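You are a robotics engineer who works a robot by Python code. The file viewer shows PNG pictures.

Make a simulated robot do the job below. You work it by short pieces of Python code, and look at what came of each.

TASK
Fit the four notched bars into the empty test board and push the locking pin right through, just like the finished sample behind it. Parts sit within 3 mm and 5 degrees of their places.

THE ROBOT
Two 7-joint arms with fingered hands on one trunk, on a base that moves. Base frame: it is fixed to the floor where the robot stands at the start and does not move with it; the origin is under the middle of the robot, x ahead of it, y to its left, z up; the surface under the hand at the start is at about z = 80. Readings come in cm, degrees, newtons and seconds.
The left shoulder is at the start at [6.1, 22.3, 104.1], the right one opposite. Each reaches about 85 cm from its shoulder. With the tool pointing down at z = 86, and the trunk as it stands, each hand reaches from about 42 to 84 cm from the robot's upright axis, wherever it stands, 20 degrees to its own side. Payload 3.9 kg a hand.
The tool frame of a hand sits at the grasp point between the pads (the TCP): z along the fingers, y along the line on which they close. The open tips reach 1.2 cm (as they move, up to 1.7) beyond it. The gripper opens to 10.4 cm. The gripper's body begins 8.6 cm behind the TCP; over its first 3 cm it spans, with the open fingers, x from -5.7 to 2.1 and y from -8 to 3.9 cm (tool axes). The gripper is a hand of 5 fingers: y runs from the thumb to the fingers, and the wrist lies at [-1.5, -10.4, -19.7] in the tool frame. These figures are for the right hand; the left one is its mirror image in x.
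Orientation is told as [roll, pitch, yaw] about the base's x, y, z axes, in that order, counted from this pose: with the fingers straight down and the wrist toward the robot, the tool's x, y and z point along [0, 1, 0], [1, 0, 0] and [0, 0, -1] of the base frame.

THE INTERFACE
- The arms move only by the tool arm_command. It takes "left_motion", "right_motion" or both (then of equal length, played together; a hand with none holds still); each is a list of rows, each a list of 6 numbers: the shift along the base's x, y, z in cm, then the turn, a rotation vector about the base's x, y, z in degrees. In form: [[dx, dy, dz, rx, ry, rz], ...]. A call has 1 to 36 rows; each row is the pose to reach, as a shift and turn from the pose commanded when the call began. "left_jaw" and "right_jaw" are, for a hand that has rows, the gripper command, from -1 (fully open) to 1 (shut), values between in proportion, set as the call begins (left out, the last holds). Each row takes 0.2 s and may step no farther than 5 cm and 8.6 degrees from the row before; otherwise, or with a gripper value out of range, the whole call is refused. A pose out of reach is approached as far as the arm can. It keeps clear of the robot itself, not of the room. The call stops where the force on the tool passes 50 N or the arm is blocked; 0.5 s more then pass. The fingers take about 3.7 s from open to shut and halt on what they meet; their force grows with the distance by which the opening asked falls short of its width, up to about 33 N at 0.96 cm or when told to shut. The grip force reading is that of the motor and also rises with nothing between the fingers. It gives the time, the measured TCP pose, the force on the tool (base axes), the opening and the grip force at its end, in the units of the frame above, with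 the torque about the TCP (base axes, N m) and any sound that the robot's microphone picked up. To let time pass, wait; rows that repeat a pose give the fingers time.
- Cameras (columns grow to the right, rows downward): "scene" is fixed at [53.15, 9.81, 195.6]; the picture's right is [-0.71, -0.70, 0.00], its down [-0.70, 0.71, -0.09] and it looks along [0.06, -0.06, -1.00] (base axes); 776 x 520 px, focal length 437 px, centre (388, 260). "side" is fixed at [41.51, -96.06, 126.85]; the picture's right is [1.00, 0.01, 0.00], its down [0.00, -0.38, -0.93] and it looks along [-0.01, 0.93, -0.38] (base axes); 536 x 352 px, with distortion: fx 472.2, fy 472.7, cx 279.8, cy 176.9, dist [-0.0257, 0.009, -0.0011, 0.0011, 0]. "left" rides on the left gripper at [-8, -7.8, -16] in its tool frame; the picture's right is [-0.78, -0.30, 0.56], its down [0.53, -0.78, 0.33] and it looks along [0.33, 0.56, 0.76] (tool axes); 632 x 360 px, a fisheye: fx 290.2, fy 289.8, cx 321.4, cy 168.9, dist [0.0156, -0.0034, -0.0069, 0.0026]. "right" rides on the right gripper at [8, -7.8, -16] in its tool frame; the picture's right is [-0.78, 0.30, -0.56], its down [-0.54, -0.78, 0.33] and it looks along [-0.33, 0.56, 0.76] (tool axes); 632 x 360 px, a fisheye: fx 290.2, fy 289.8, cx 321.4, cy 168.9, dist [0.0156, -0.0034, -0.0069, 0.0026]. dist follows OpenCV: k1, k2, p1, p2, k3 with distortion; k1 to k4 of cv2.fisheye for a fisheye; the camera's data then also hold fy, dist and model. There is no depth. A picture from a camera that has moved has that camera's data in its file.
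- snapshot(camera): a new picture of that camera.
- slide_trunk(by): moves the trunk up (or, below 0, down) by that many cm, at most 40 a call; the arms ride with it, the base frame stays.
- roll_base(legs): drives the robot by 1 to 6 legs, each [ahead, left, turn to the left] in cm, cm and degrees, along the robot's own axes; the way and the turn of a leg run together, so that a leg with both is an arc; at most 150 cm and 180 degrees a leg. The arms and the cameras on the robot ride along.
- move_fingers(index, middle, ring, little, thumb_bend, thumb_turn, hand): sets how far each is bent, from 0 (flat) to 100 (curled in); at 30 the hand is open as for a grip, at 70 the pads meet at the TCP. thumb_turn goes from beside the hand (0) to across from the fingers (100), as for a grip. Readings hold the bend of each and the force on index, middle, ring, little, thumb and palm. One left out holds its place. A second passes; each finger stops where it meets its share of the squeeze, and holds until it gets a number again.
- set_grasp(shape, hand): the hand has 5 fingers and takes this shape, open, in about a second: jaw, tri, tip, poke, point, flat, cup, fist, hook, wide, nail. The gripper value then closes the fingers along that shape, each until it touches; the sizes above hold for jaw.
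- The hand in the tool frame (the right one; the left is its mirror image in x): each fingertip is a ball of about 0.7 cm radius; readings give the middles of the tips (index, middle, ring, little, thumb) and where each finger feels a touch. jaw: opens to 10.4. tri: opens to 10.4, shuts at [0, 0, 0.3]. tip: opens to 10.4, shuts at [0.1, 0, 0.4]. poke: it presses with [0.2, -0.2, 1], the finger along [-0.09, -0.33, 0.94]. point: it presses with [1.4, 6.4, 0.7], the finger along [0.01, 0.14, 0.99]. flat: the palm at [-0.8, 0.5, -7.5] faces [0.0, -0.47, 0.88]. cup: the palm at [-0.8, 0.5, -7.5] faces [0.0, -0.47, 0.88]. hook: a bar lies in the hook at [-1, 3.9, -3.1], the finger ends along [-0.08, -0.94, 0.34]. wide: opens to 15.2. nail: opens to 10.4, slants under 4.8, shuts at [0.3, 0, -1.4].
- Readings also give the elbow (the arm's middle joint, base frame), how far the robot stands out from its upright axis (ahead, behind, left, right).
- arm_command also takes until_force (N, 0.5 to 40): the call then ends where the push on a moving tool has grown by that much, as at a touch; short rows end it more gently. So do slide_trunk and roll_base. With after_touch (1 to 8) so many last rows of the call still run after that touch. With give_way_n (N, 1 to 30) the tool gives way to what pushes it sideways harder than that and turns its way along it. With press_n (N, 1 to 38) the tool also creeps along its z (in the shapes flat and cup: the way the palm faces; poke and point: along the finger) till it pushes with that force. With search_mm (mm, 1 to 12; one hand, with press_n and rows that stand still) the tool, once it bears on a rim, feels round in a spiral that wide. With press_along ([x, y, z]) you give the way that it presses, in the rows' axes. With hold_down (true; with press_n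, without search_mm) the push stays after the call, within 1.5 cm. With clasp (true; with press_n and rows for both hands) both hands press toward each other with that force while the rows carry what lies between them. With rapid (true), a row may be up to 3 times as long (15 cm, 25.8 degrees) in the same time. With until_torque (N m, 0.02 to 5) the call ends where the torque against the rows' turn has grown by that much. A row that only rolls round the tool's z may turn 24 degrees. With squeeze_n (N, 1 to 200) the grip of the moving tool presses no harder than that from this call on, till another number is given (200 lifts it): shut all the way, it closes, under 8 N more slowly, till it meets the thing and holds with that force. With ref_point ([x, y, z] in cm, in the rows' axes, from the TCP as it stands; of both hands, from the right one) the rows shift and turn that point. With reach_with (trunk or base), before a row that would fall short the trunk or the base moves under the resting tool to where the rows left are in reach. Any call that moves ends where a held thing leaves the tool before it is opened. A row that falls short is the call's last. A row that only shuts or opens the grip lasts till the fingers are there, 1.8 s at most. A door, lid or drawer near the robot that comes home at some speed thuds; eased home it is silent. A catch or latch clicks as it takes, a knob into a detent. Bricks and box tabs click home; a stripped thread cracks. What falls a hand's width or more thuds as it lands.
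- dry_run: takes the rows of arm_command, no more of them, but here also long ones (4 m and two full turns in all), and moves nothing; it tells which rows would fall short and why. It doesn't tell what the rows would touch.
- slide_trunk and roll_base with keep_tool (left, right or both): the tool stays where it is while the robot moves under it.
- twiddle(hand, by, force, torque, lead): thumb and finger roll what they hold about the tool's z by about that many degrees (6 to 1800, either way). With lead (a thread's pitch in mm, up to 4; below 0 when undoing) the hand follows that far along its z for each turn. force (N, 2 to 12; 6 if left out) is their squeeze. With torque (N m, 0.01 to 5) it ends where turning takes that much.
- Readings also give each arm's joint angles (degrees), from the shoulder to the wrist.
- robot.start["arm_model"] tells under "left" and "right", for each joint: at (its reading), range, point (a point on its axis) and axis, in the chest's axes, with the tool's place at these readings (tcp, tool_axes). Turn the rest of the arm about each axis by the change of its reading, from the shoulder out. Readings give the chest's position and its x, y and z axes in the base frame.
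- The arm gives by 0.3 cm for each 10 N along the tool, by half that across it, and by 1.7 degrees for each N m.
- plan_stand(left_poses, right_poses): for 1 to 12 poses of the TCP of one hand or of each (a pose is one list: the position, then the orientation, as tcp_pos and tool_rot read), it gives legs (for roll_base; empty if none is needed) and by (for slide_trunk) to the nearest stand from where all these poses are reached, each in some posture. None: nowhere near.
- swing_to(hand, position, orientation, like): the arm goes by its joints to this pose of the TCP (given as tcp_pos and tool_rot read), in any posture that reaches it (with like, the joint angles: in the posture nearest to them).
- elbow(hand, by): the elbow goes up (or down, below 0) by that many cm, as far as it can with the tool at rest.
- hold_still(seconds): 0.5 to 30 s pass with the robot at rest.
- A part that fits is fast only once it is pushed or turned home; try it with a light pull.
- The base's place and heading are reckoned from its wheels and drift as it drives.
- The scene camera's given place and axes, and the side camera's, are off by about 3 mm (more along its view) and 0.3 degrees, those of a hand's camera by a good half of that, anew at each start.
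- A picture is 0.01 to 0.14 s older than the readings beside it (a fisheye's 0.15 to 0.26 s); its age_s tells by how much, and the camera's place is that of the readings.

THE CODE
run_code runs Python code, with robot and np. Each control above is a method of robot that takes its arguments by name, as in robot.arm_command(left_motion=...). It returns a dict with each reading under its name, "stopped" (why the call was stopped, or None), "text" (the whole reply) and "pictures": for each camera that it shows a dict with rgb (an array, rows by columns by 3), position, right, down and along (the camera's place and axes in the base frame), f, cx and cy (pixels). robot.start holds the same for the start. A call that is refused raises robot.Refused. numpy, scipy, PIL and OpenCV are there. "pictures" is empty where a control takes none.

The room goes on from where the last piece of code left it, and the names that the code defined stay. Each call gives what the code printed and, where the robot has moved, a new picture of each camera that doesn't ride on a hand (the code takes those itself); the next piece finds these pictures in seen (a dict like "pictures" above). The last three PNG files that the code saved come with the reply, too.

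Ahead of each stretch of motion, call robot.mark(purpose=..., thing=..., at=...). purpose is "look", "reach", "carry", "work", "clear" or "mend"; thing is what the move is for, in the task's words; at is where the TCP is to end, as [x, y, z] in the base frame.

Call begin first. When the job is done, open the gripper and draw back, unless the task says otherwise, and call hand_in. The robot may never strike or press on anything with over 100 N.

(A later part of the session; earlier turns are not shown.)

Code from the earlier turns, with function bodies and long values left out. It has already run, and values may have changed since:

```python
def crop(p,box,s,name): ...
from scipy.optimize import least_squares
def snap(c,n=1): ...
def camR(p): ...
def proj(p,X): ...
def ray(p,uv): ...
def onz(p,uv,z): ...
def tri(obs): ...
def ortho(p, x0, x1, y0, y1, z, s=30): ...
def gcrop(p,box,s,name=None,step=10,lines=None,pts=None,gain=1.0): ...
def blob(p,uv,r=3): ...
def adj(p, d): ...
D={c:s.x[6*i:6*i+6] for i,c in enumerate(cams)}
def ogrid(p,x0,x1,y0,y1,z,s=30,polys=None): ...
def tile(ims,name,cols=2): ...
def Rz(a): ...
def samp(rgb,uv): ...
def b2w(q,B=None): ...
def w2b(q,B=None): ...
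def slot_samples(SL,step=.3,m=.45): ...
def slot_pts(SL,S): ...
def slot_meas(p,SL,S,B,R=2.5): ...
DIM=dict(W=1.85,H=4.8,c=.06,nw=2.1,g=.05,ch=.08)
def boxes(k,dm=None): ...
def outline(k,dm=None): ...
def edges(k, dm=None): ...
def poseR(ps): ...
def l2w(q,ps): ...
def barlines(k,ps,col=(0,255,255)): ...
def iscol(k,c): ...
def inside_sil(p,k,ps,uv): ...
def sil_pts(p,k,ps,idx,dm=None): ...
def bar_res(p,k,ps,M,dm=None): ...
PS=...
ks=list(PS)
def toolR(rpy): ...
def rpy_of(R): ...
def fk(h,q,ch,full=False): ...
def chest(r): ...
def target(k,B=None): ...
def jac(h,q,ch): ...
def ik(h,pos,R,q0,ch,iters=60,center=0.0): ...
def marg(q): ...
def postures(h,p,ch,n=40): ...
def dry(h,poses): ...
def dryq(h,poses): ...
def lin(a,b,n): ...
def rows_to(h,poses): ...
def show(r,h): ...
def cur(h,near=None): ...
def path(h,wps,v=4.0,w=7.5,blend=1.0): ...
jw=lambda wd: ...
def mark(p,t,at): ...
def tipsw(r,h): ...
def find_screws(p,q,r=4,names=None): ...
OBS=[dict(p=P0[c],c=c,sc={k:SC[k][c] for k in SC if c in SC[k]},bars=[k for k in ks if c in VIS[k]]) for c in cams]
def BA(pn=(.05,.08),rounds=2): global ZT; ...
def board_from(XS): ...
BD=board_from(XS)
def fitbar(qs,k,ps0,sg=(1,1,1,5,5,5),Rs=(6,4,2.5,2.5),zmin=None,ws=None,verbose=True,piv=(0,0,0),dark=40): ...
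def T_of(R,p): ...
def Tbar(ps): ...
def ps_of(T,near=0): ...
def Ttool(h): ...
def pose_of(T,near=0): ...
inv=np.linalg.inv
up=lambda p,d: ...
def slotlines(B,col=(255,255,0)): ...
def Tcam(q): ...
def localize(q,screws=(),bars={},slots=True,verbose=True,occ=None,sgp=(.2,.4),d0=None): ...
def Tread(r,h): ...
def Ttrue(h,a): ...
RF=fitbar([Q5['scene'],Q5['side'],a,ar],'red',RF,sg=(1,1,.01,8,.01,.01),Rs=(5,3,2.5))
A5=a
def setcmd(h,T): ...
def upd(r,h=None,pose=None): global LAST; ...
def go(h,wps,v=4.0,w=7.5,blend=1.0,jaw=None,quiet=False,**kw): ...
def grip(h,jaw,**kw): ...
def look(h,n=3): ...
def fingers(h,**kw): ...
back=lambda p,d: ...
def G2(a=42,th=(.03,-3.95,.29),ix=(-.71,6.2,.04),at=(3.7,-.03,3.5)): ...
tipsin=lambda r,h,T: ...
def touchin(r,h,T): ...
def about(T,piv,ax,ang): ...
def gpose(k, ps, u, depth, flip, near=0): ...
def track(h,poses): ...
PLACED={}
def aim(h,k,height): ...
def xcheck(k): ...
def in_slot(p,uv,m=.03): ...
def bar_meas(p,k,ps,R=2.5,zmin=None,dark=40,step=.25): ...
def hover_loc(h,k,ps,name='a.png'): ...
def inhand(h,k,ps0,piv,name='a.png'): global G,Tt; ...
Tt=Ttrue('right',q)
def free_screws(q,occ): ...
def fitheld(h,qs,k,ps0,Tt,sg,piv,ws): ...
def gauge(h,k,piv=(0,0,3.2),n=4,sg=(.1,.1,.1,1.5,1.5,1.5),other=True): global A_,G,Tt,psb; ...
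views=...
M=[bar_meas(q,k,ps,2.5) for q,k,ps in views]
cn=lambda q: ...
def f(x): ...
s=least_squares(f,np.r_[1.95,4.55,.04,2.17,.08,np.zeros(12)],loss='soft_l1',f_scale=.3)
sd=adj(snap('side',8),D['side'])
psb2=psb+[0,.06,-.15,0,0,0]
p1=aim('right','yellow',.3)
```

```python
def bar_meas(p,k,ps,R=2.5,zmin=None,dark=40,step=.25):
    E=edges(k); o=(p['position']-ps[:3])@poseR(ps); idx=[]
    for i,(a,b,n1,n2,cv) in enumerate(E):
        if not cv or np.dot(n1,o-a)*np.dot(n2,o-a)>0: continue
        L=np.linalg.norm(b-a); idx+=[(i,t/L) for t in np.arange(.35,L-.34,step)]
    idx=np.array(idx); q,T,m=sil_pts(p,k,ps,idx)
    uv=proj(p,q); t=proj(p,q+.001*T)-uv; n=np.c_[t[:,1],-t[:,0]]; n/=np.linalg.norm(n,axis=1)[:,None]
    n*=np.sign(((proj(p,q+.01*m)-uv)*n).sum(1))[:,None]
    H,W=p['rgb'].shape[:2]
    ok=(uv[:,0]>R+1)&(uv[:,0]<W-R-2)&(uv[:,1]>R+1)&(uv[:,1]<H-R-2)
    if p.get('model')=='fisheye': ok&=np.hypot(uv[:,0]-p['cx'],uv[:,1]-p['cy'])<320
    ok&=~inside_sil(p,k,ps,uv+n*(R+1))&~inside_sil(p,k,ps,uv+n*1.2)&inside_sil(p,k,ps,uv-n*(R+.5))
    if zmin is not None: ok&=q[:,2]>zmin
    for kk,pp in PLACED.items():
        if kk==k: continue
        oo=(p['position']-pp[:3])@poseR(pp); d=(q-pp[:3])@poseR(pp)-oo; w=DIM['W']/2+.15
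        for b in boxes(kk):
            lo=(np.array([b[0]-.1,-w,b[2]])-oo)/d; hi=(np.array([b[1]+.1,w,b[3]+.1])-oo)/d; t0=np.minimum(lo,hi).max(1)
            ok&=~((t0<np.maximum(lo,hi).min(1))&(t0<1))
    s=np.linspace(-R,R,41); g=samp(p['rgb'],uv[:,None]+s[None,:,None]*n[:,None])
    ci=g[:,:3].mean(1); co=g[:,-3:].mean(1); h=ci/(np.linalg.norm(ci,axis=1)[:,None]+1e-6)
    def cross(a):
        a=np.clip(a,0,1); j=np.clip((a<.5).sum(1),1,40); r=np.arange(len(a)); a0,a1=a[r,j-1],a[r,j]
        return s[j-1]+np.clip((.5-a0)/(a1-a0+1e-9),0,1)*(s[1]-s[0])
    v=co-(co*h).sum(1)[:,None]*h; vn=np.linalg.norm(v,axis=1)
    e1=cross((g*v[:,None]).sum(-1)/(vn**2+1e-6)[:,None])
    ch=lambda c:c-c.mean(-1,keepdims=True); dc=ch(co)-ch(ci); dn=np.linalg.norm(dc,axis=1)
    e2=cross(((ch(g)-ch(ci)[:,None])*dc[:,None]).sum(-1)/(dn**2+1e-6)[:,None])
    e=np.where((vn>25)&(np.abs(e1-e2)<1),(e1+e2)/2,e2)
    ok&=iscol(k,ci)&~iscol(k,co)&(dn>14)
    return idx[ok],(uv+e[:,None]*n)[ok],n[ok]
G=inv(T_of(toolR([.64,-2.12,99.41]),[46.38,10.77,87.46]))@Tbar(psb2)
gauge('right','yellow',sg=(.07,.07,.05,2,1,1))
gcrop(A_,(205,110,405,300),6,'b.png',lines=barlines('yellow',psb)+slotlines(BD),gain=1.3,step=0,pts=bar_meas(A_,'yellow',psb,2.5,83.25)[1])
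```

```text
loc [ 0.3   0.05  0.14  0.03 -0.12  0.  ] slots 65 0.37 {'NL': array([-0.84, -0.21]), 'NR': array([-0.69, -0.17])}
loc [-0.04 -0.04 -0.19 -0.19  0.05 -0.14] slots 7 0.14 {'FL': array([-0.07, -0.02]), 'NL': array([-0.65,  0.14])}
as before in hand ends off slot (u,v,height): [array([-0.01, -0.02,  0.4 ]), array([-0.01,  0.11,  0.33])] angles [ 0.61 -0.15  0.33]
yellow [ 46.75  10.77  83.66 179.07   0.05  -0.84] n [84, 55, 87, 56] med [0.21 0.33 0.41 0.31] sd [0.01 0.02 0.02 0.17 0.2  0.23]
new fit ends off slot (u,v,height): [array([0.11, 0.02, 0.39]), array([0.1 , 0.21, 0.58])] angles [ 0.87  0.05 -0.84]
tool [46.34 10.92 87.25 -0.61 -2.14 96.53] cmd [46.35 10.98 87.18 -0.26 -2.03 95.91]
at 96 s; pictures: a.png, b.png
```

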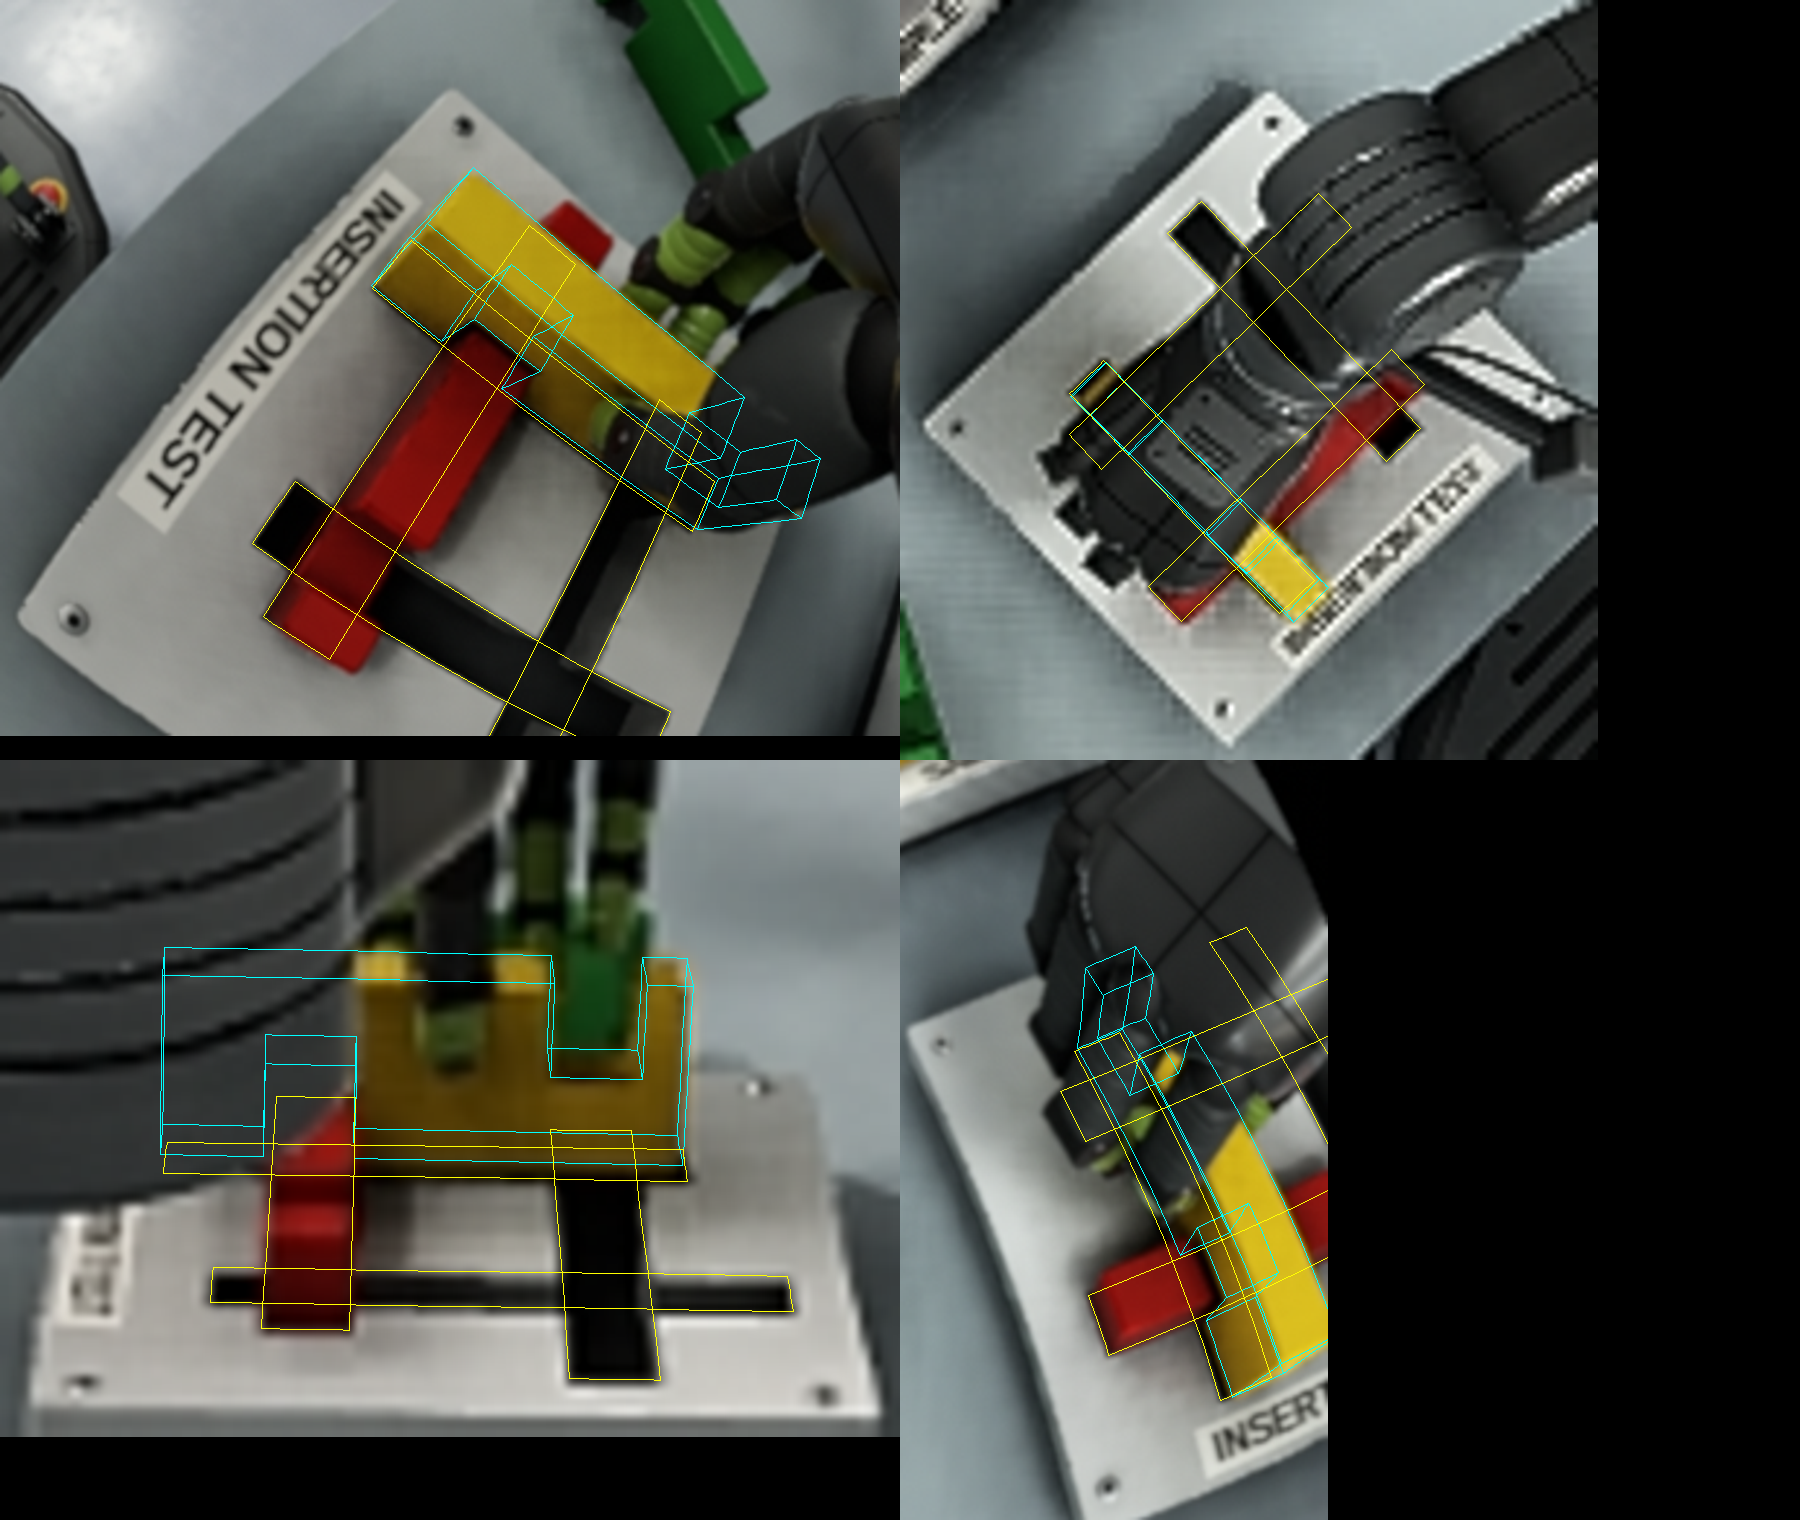

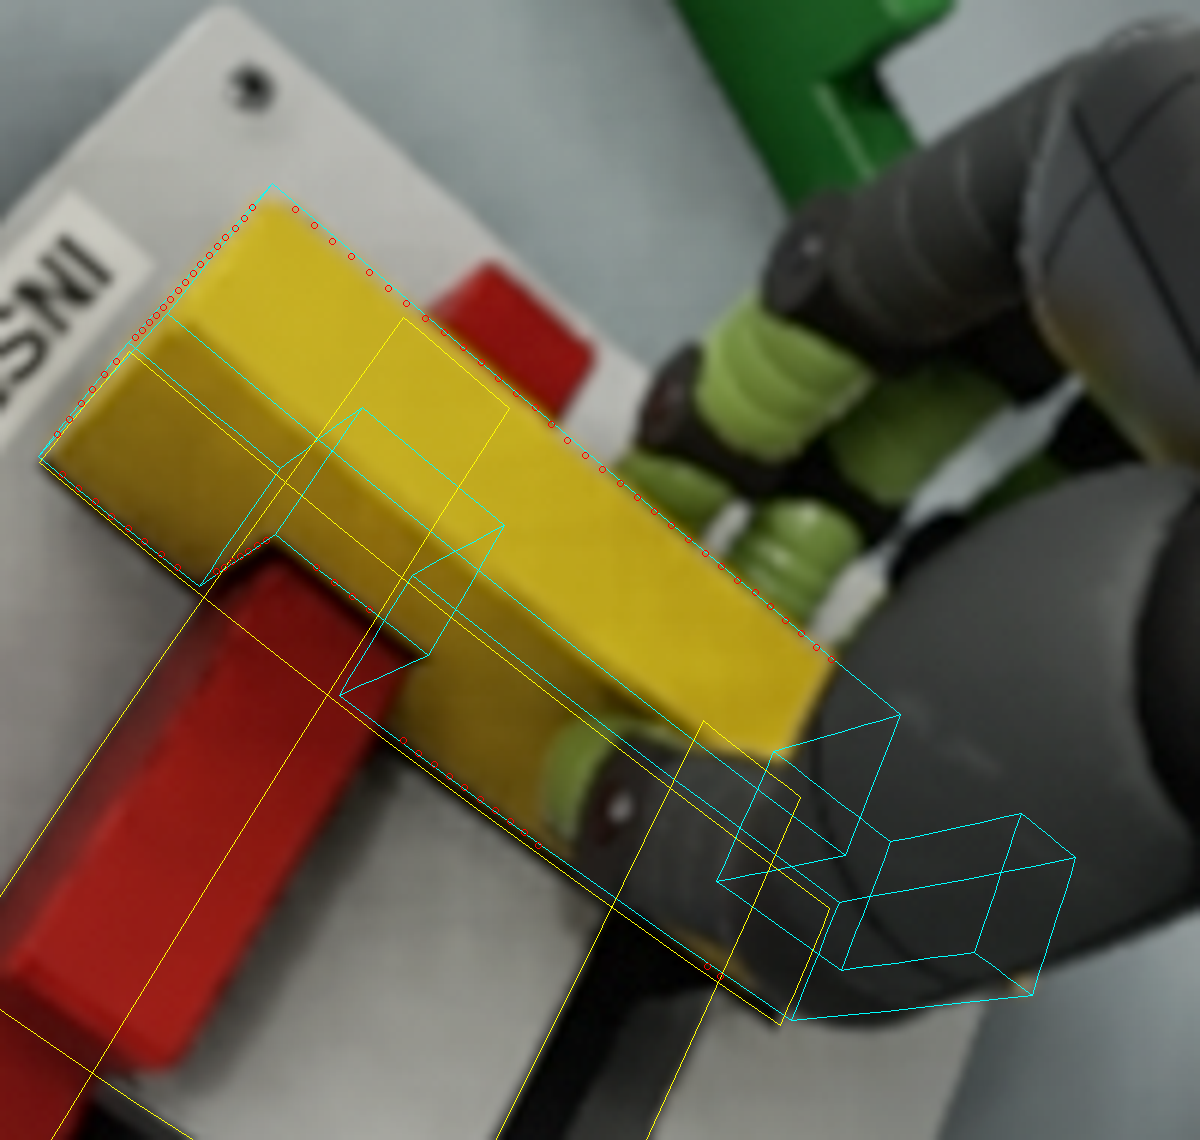

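```python
def aim2(h,k,height,du=0,dv=0,pitch=0,yaw=0,ref=True):
    if ref: setcmd(h,Tt)
    tg=target(k); tg[:3]+=poseR(tg)@[du,dv,2+height]; tg[5]+=pitch; tg[3]+=yaw
    return pose_of(Tbar(tg)@inv(G),cur(h)[5])
p1=aim2('right','yellow',.3,du=.08,pitch=-.8,yaw=-.1); p2=aim2('right','yellow',-.15,du=.04,pitch=-.8,yaw=-.1); p3=aim2('right','yellow',-.55,du=-.06,pitch=-.5,yaw=-.1)
r=go('right',[p1,p2,p3],v=.25,w=1,blend=0,until_force=3.5)
gauge('right','yellow',sg=(.07,.07,.05,2,1,2))
```

```text
aim [46.49 11.03 86.22 -0.96 -2.14 95.58] 7 rows
stopped: stopped in row 6 (right hand): the force on the tool changed by as much as was asked; the commanded pose now lies on the row's line, as far along as the tool got clock 98.0
   tcp_pos [46.43, 11.0, 86.72]
   tool_rot [-0.9, -2.3, 95.6]
   wrist_force [2.5, -0.8, 0.6]
   ft_torque [-0.01, 0.03, 0.05]
   grip_width 1.56
   grip_force 12.1
   finger forces [6.8, 1.0, 1.7, 0.0, 11.6, 0.1]
   fingertips [[0.66, 1.39, 0.4], [-1.09, 1.27, 0.19], [-2.74, 1.13, 0.13], [-4.32, 1.2, -1.09], [0.03, -1.44, 0.31]]
   joint angles [101.1, 14.6, -87.1, 88.8, 105.7, -56.4, -25.7]
   elbow [38.39, -28.65, 104.61]
   chest [2.4, 0.17, 104.79] {'right_touch': [[0.63, 0.82, 0.44], [-1.02, 0.64, 0.21], [-2.74, 0.47, 0.08], None, [0.11, -1.08, 0.15]], "right joints allow a turn about the tool's z of": [180.0, -100.0], 'stopped in row 6 (right hand)': "the force on the tool changed by as much as was asked; the commanded pose now lies on the row's line, as far along as the tool got"}
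loc [ 0.1   0.05  0.06 -0.05 -0.26  0.22] slots 67 0.33 {'NL': array([-0.83, -0.21]), 'NR': array([-0.62,  0.01])}
loc [-0.09  0.01 -0.12 -0.01  0.12 -0.06] slots 3 0.06 {'FL': array([-0.07,  0.02]), 'NL': array([-0.03,  0.04])}
as before in hand ends off slot (u,v,height): [array([ 0.  ,  0.08, -0.13]), array([ 0.  , -0.02,  0.07])] angles [-0.44  0.12 -0.93]
yellow [ 46.85  10.92  83.15 178.    -0.92  -0.45] n [54, 58, 60, 48] med [0.32 0.23 0.22 0.27] sd [0.01 0.04 0.02 0.19 0.45 0.23]
new fit ends off slot (u,v,height): [array([ 0.01, -0.02, -0.07]), array([ 0.01, -0.07,  0.03])] angles [-0.2  -0.92 -0.45]
tool [46.46 11.   86.73 -0.51 -2.07 95.22] cmd [46.43 11.   86.72 -0.9  -2.3  95.6 ]
at 98 s; pictures: scene, side, a.png
```

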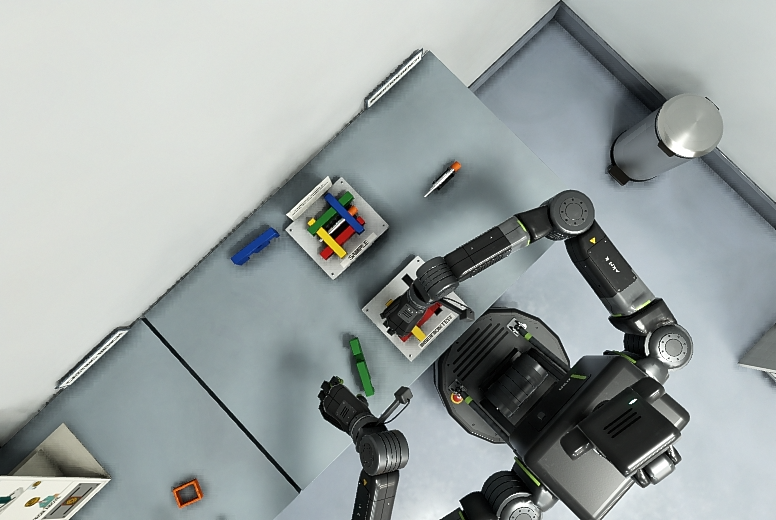

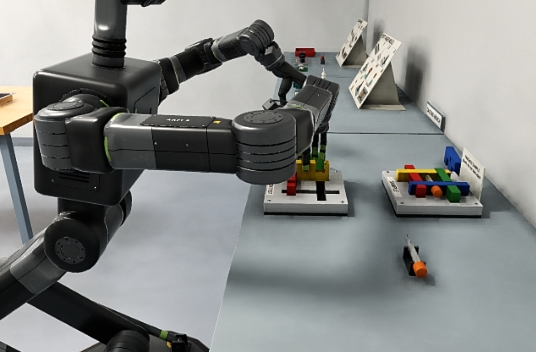

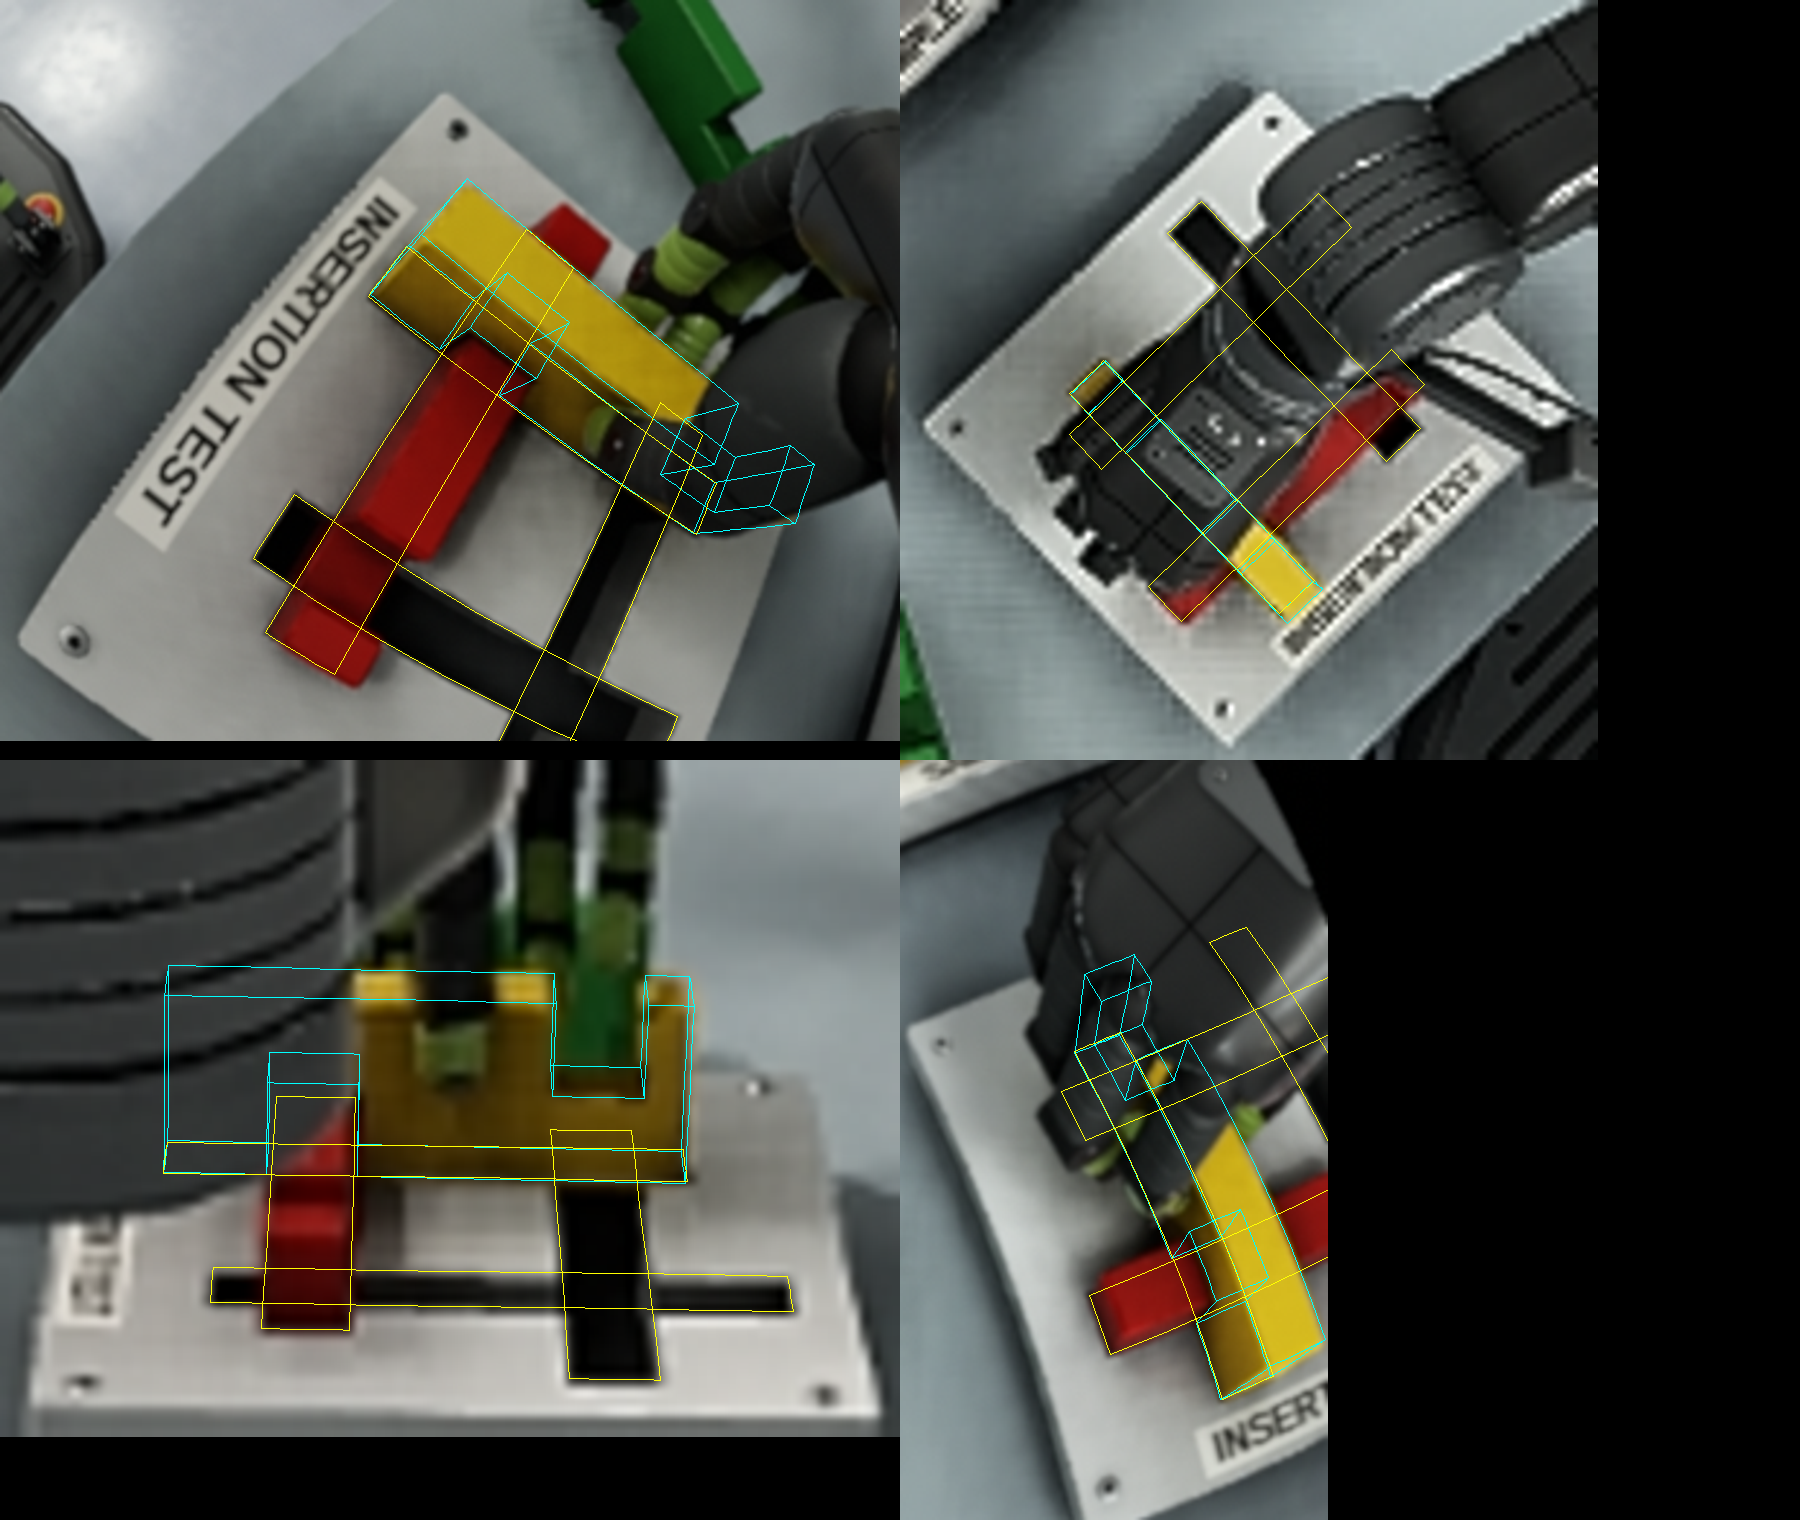

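```python
setcmd('right',Tt); c=cur('right')
r=go('right',[c+[.13,-.03,-.15,0,0,0],c+[.13,-.04,-.75,0,0,0]],v=.25,w=1,blend=0,until_force=5)
gauge('right','yellow',sg=(.07,.07,.05,2,1,2))
```

```text
aim [46.59 10.96 85.98 -0.51 -2.07 95.22] 6 rows
stopped: stopped in row 6 (right hand): the force on the tool changed by as much as was asked; the commanded pose now lies on the row's line, as far along as the tool got clock 100.0
   tcp_pos [46.62, 11.15, 86.26]
   tool_rot [-0.9, -2.3, 95.6]
   wrist_force [3.6, 0.3, 0.3]
   ft_torque [-0.01, 0.01, 0.09]
   grip_width 1.51
   grip_force 10.4
   finger forces [6.2, 0.7, 1.5, 0.0, 10.7, 0.0]
   fingertips [[0.66, 1.39, 0.4], [-1.16, 1.31, 0.26], [-2.77, 1.19, 0.18], [-4.32, 1.2, -1.09], [0.03, -1.44, 0.31]]
   joint angles [100.4, 14.6, -87.1, 88.5, 105.4, -56.3, -26.1]
   elbow [38.34, -28.61, 104.42]
   chest [2.49, 0.18, 104.7] {'right_touch': [[0.59, 1.01, 0.47], [-1.12, 0.71, 0.28], [-2.69, 0.52, 0.03], None, [0.21, -1.15, 0.12]], "right joints allow a turn about the tool's z of": [180.0, -100.0], 'stopped in row 6 (right hand)': "the force on the tool changed by as much as was asked; the commanded pose now lies on the row's line, as far along as the tool got"}
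loc [ 0.21  0.05  0.09 -0.09 -0.24  0.34] slots 65 0.45 {'NL': array([-0.71, -0.29]), 'NR': array([-0.63, -0.06])}
loc [-0.1   0.05 -0.09 -0.04  0.19 -0.25] slots 5 0.05 {'FL': array([0.3 , 0.05]), 'NL': array([-0.15,  0.2 ])}
as before in hand ends off slot (u,v,height): [array([-0.13,  0.04, -0.6 ]), array([-0.13, -0.01, -0.46])] angles [-0.23 -0.92 -0.63]
yellow [ 46.82  10.82  82.65 177.76  -0.18  -4.67] n [55, 51, 63, 46] med [0.25 0.31 0.22 0.19] sd [0.01 0.05 0.01 0.18 0.73 0.21]
new fit ends off slot (u,v,height): [array([ 0.06,  0.1 , -0.98]), array([0.02, 0.  , 0.04])] angles [-0.44 -0.18 -4.67]
tool [46.61 10.93 86.22 -0.33 -2.1  95.18] cmd [46.62 11.15 86.26 -0.9  -2.3  95.6 ]
at 100 s; pictures: scene, side, a.png
```

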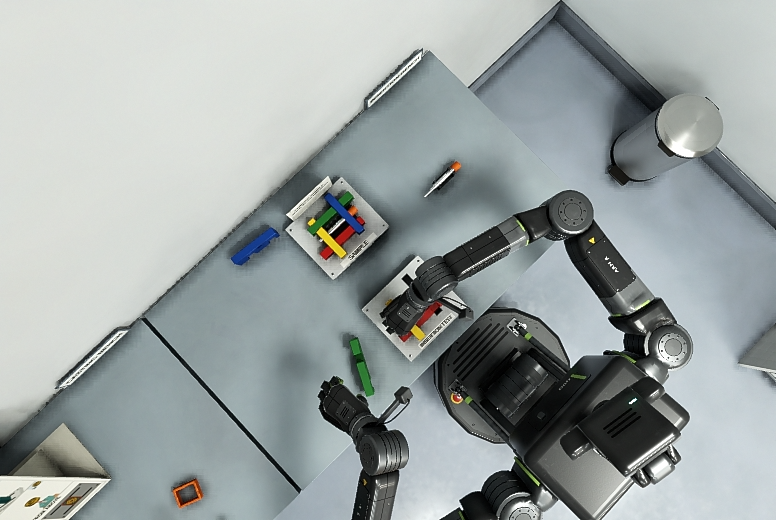

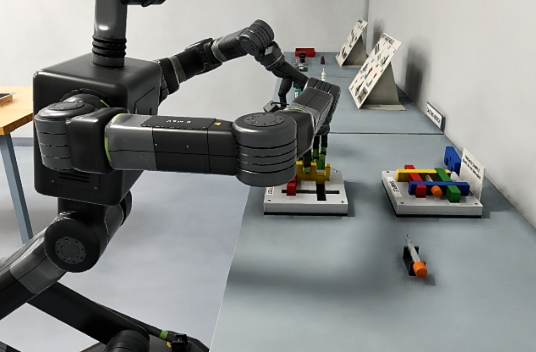

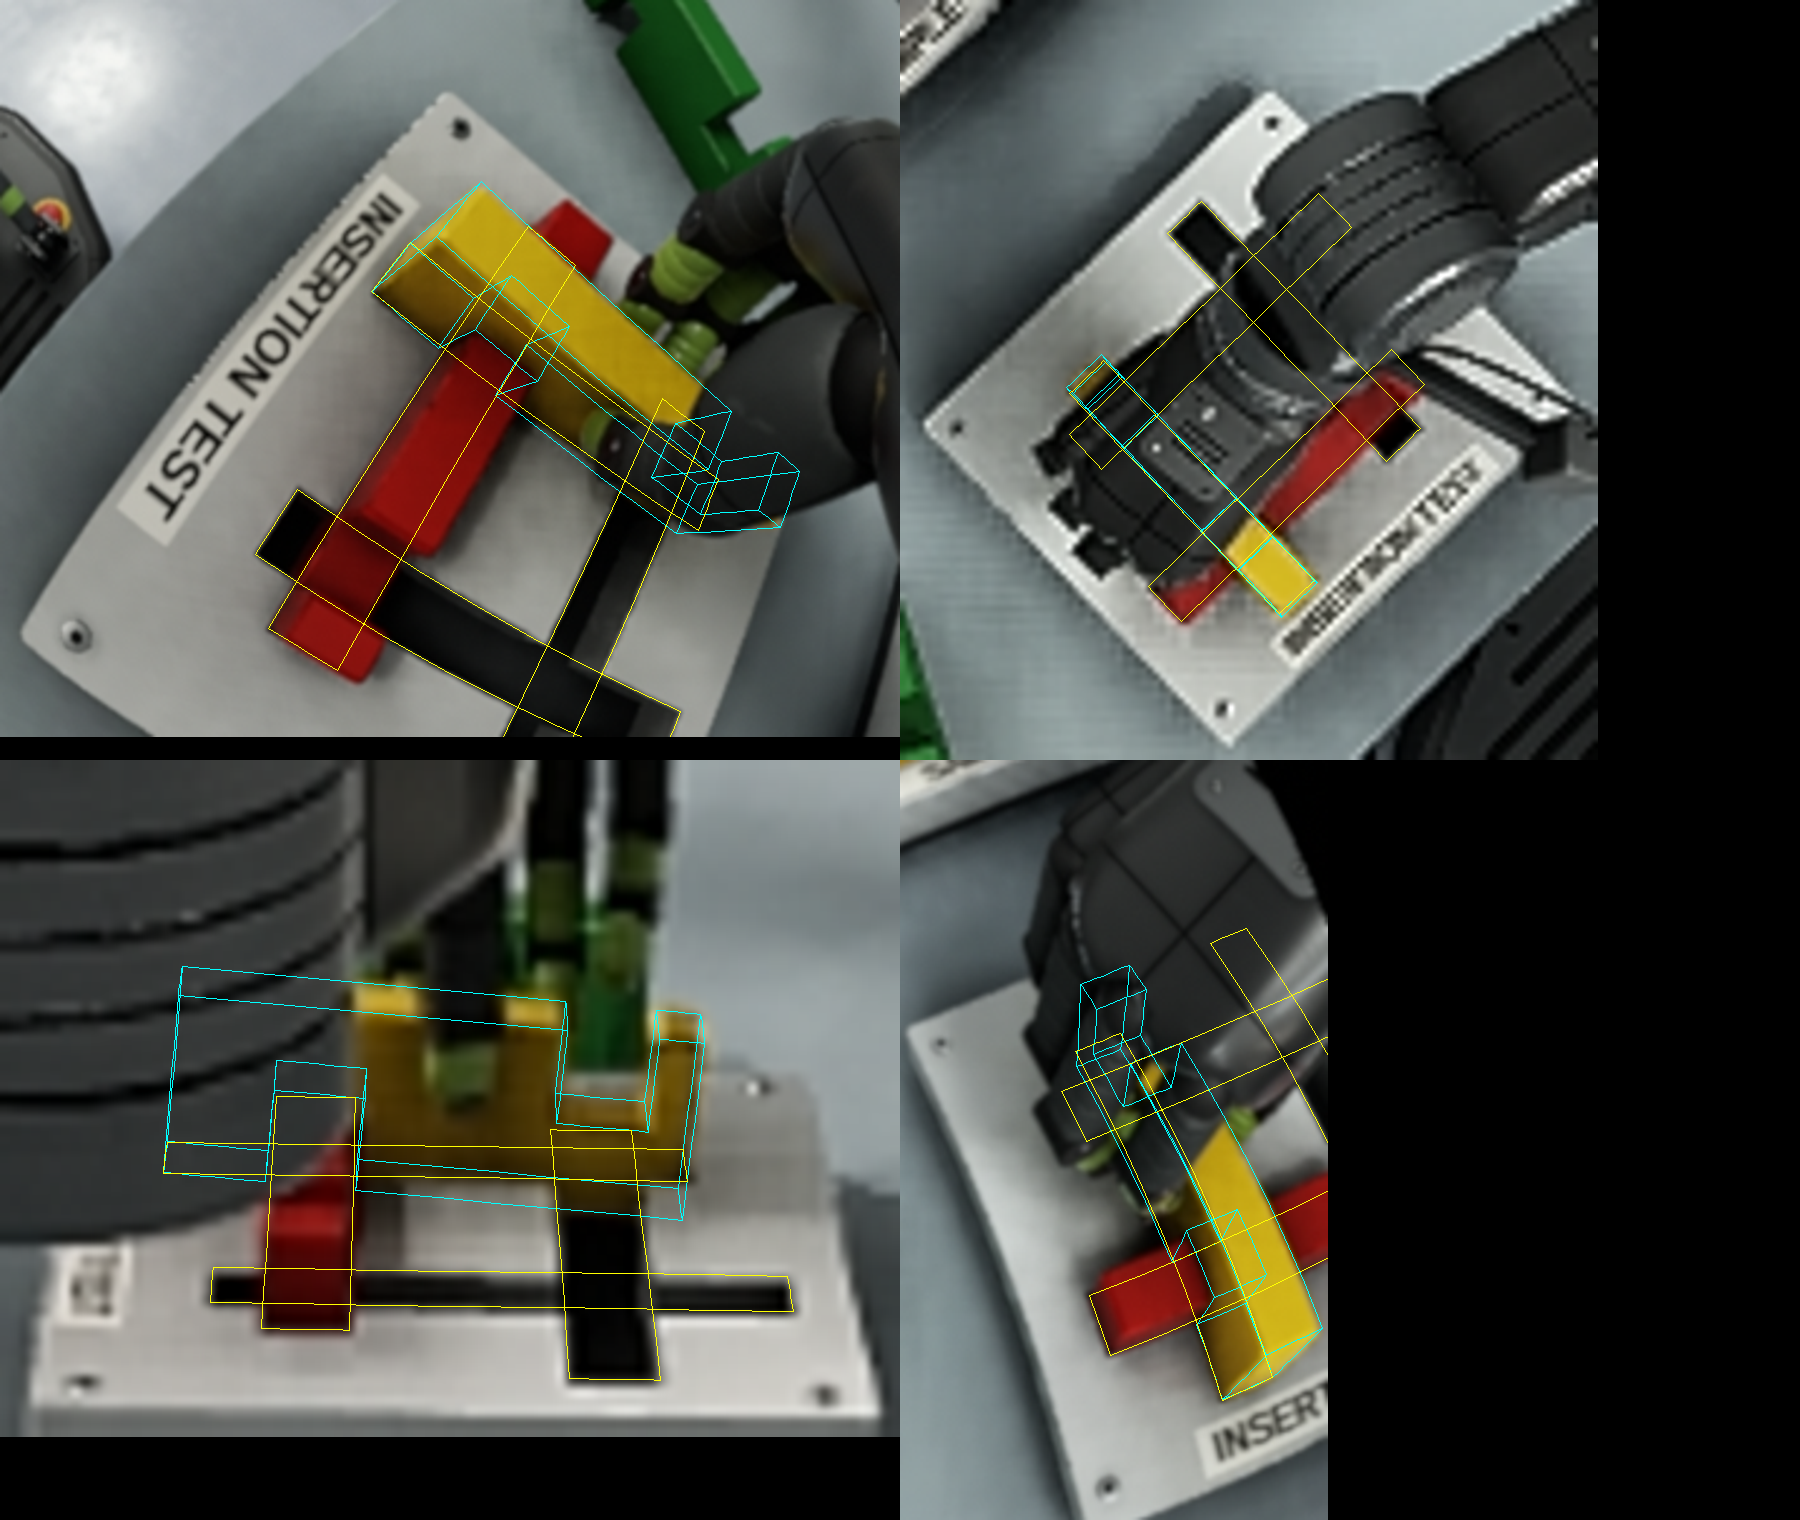

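```python
setcmd('right',Tt); c=cur('right')
r=go('right',[c+[.3,0,0,-2,0,0]],v=.25,w=1.2,blend=0)
gauge('right','yellow',sg=(.07,.07,.05,2,1,2))
```

```text
aim [46.91 10.93 86.22 -2.33 -2.1  95.18] 4 rows
stopped: None clock 101.1
   tcp_pos [46.59, 11.19, 86.26]
   tool_rot [-2.9, -2.2, 95.5]
   wrist_force [0.0, -0.1, -0.3]
   ft_torque [0.0, 0.03, 0.09]
   grip_width 1.52
   grip_force 9.6
   finger forces [5.5, 0.6, 1.4, 0.0, 9.9, 0.0]
   fingertips [[0.66, 1.39, 0.4], [-1.16, 1.31, 0.26], [-2.77, 1.19, 0.18], [-4.32, 1.2, -1.09], [0.1, -1.54, 0.3]]
   joint angles [100.9, 14.9, -87.6, 89.9, 103.2, -55.0, -25.1]
   elbow [38.31, -28.63, 104.47]
   chest [2.45, 0.18, 104.7] {'right_touch': [[0.6, 0.92, 0.23], [-1.09, 0.65, 0.25], [-2.64, 0.53, 0.01], None, [0.35, -1.08, 0.18]], "right joints allow a turn about the tool's z of": [180.0, -100.0]}
loc [ 0.19  0.19  0.11  0.25 -0.52  0.03] slots 64 0.42 {'NL': array([-0.65, -0.52]), 'NR': array([-0.44, -0.04])}
loc [-0.08  0.01 -0.11  0.02  0.17 -0.03] slots 4 0.07 {'FL': array([-0.05,  0.04]), 'NL': array([-0.06,  0.02])}
as before in hand ends off slot (u,v,height): [array([-0.17, -0.  , -0.84]), array([-0.18, -0.03, -0.25])] angles [-0.1  -0.29 -2.68]
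yellow [ 46.81  10.79  82.58 177.73   1.11  -5.05] n [52, 64, 60, 43] med [0.23 0.27 0.21 0.25] sd [0.01 0.05 0.02 0.18 0.67 0.22]
new fit ends off slot (u,v,height): [array([ 0.07,  0.13, -1.09]), array([0.02, 0.03, 0.02])] angles [-0.47  1.11 -5.05]
tool [46.7  10.99 86.16 -2.32 -1.95 95.58] cmd [46.91 10.93 86.22 -2.33 -2.1  95.18]
at 101 s; pictures: scene, side, a.png
```

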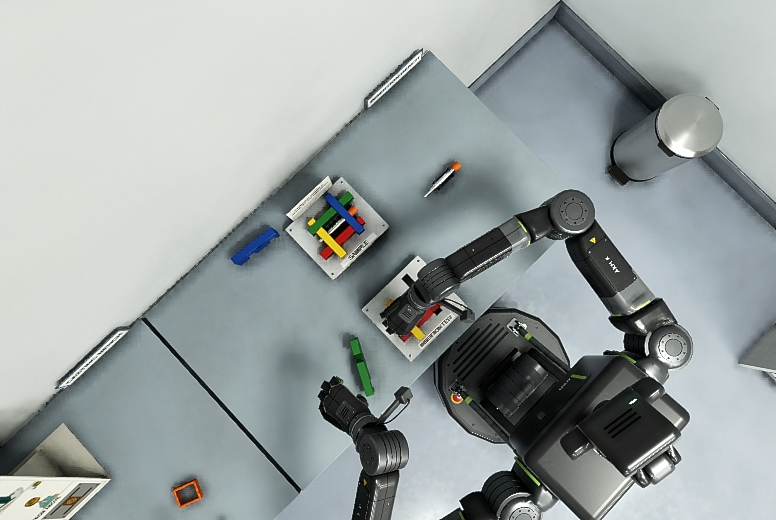

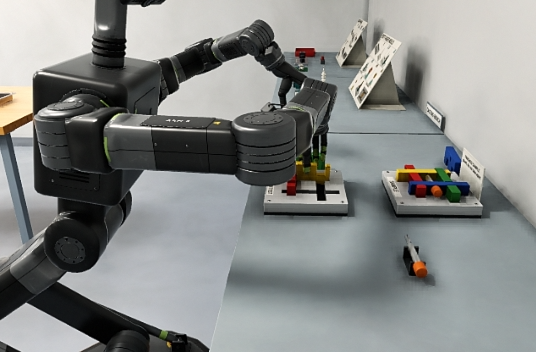

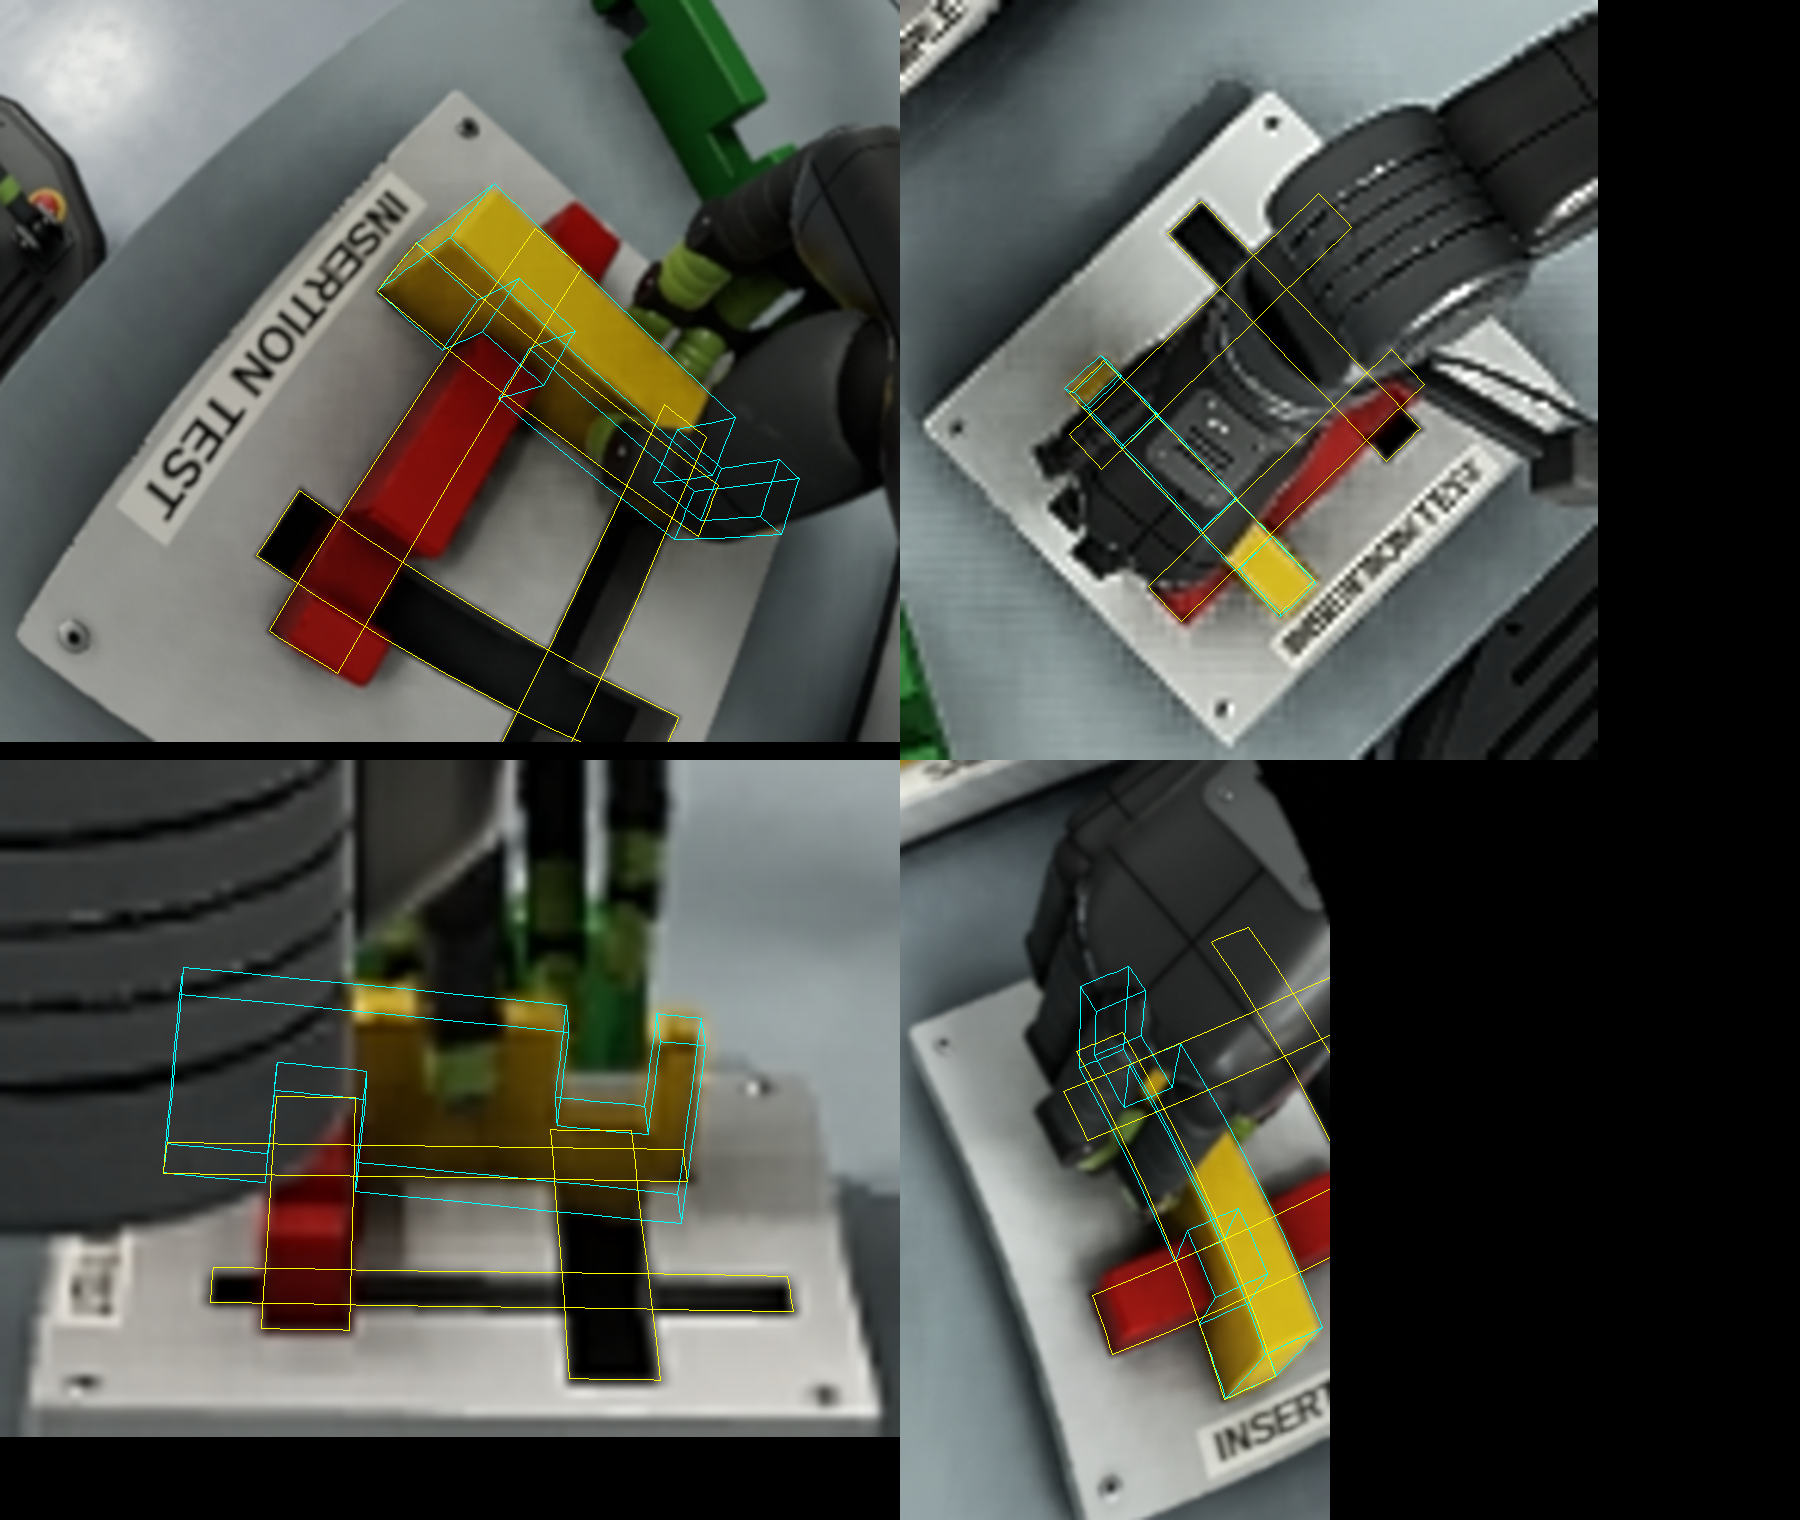

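```python
c=cur('right')
r=go('right',[c+[.25,0,.05,-1,0,1.8]],v=.25,w=1.2,blend=0)
gauge('right','yellow',sg=(.07,.07,.05,2,1,3))
```

```text
aim [47.16 10.93 86.27 -3.33 -2.1  96.98] 4 rows
stopped: None clock 102.0
   tcp_pos [46.93, 11.18, 86.32]
   tool_rot [-3.8, -2.3, 97.2]
   wrist_force [-1.9, -0.1, -1.0]
   ft_torque [0.0, 0.04, 0.04]
   grip_width 1.52
   grip_force 10.6
   finger forces [6.5, 0.6, 0.9, 0.0, 9.0, 0.0]
   fingertips [[0.66, 1.39, 0.4], [-1.16, 1.31, 0.26], [-2.84, 0.94, 0.02], [-4.32, 1.2, -1.09], [0.17, -1.56, 0.34]]
   joint angles [100.4, 14.8, -87.1, 89.3, 103.7, -55.6, -27.9]
   elbow [38.31, -28.71, 104.2]
   chest [2.35, 0.24, 104.69] {'right_touch': [[0.71, 0.98, 0.42], [-1.09, 0.73, 0.21], [-2.59, 0.43, 0.04], None, [0.33, -1.09, 0.09]], "right joints allow a turn about the tool's z of": [190.0, -100.0]}
loc [ 0.02 -0.04  0.13 -0.2  -0.04  1.27] slots 65 0.39 {'NL': array([-0.94, -0.2 ])}
loc [-0.06 -0.   -0.1   0.02  0.15 -0.05] slots 5 0.11 {'FL': array([-0.04,  0.02]), 'NL': array([-0.04,  0.02])}
as before in hand ends off slot (u,v,height): [array([-0.09,  0.09, -0.99]), array([-0.13,  0.1 , -0.02])] angles [ 0.04  0.44 -4.45]
yellow [ 46.9   10.78  82.57 178.02   0.82  -4.42] n [48, 63, 61, 39] med [0.19 0.29 0.2  0.23] sd [0.01 0.04 0.02 0.18 0.62 0.22]
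new fit ends off slot (u,v,height): [array([-0.02,  0.11, -1.04]), array([-0.06,  0.07, -0.07])] angles [-0.18  0.82 -4.42]
tool [46.81 10.94 86.2  -3.01 -2.53 96.07] cmd [47.16 10.93 86.27 -3.33 -2.1  96.98]
at 102 s; pictures: scene, side, a.png
```

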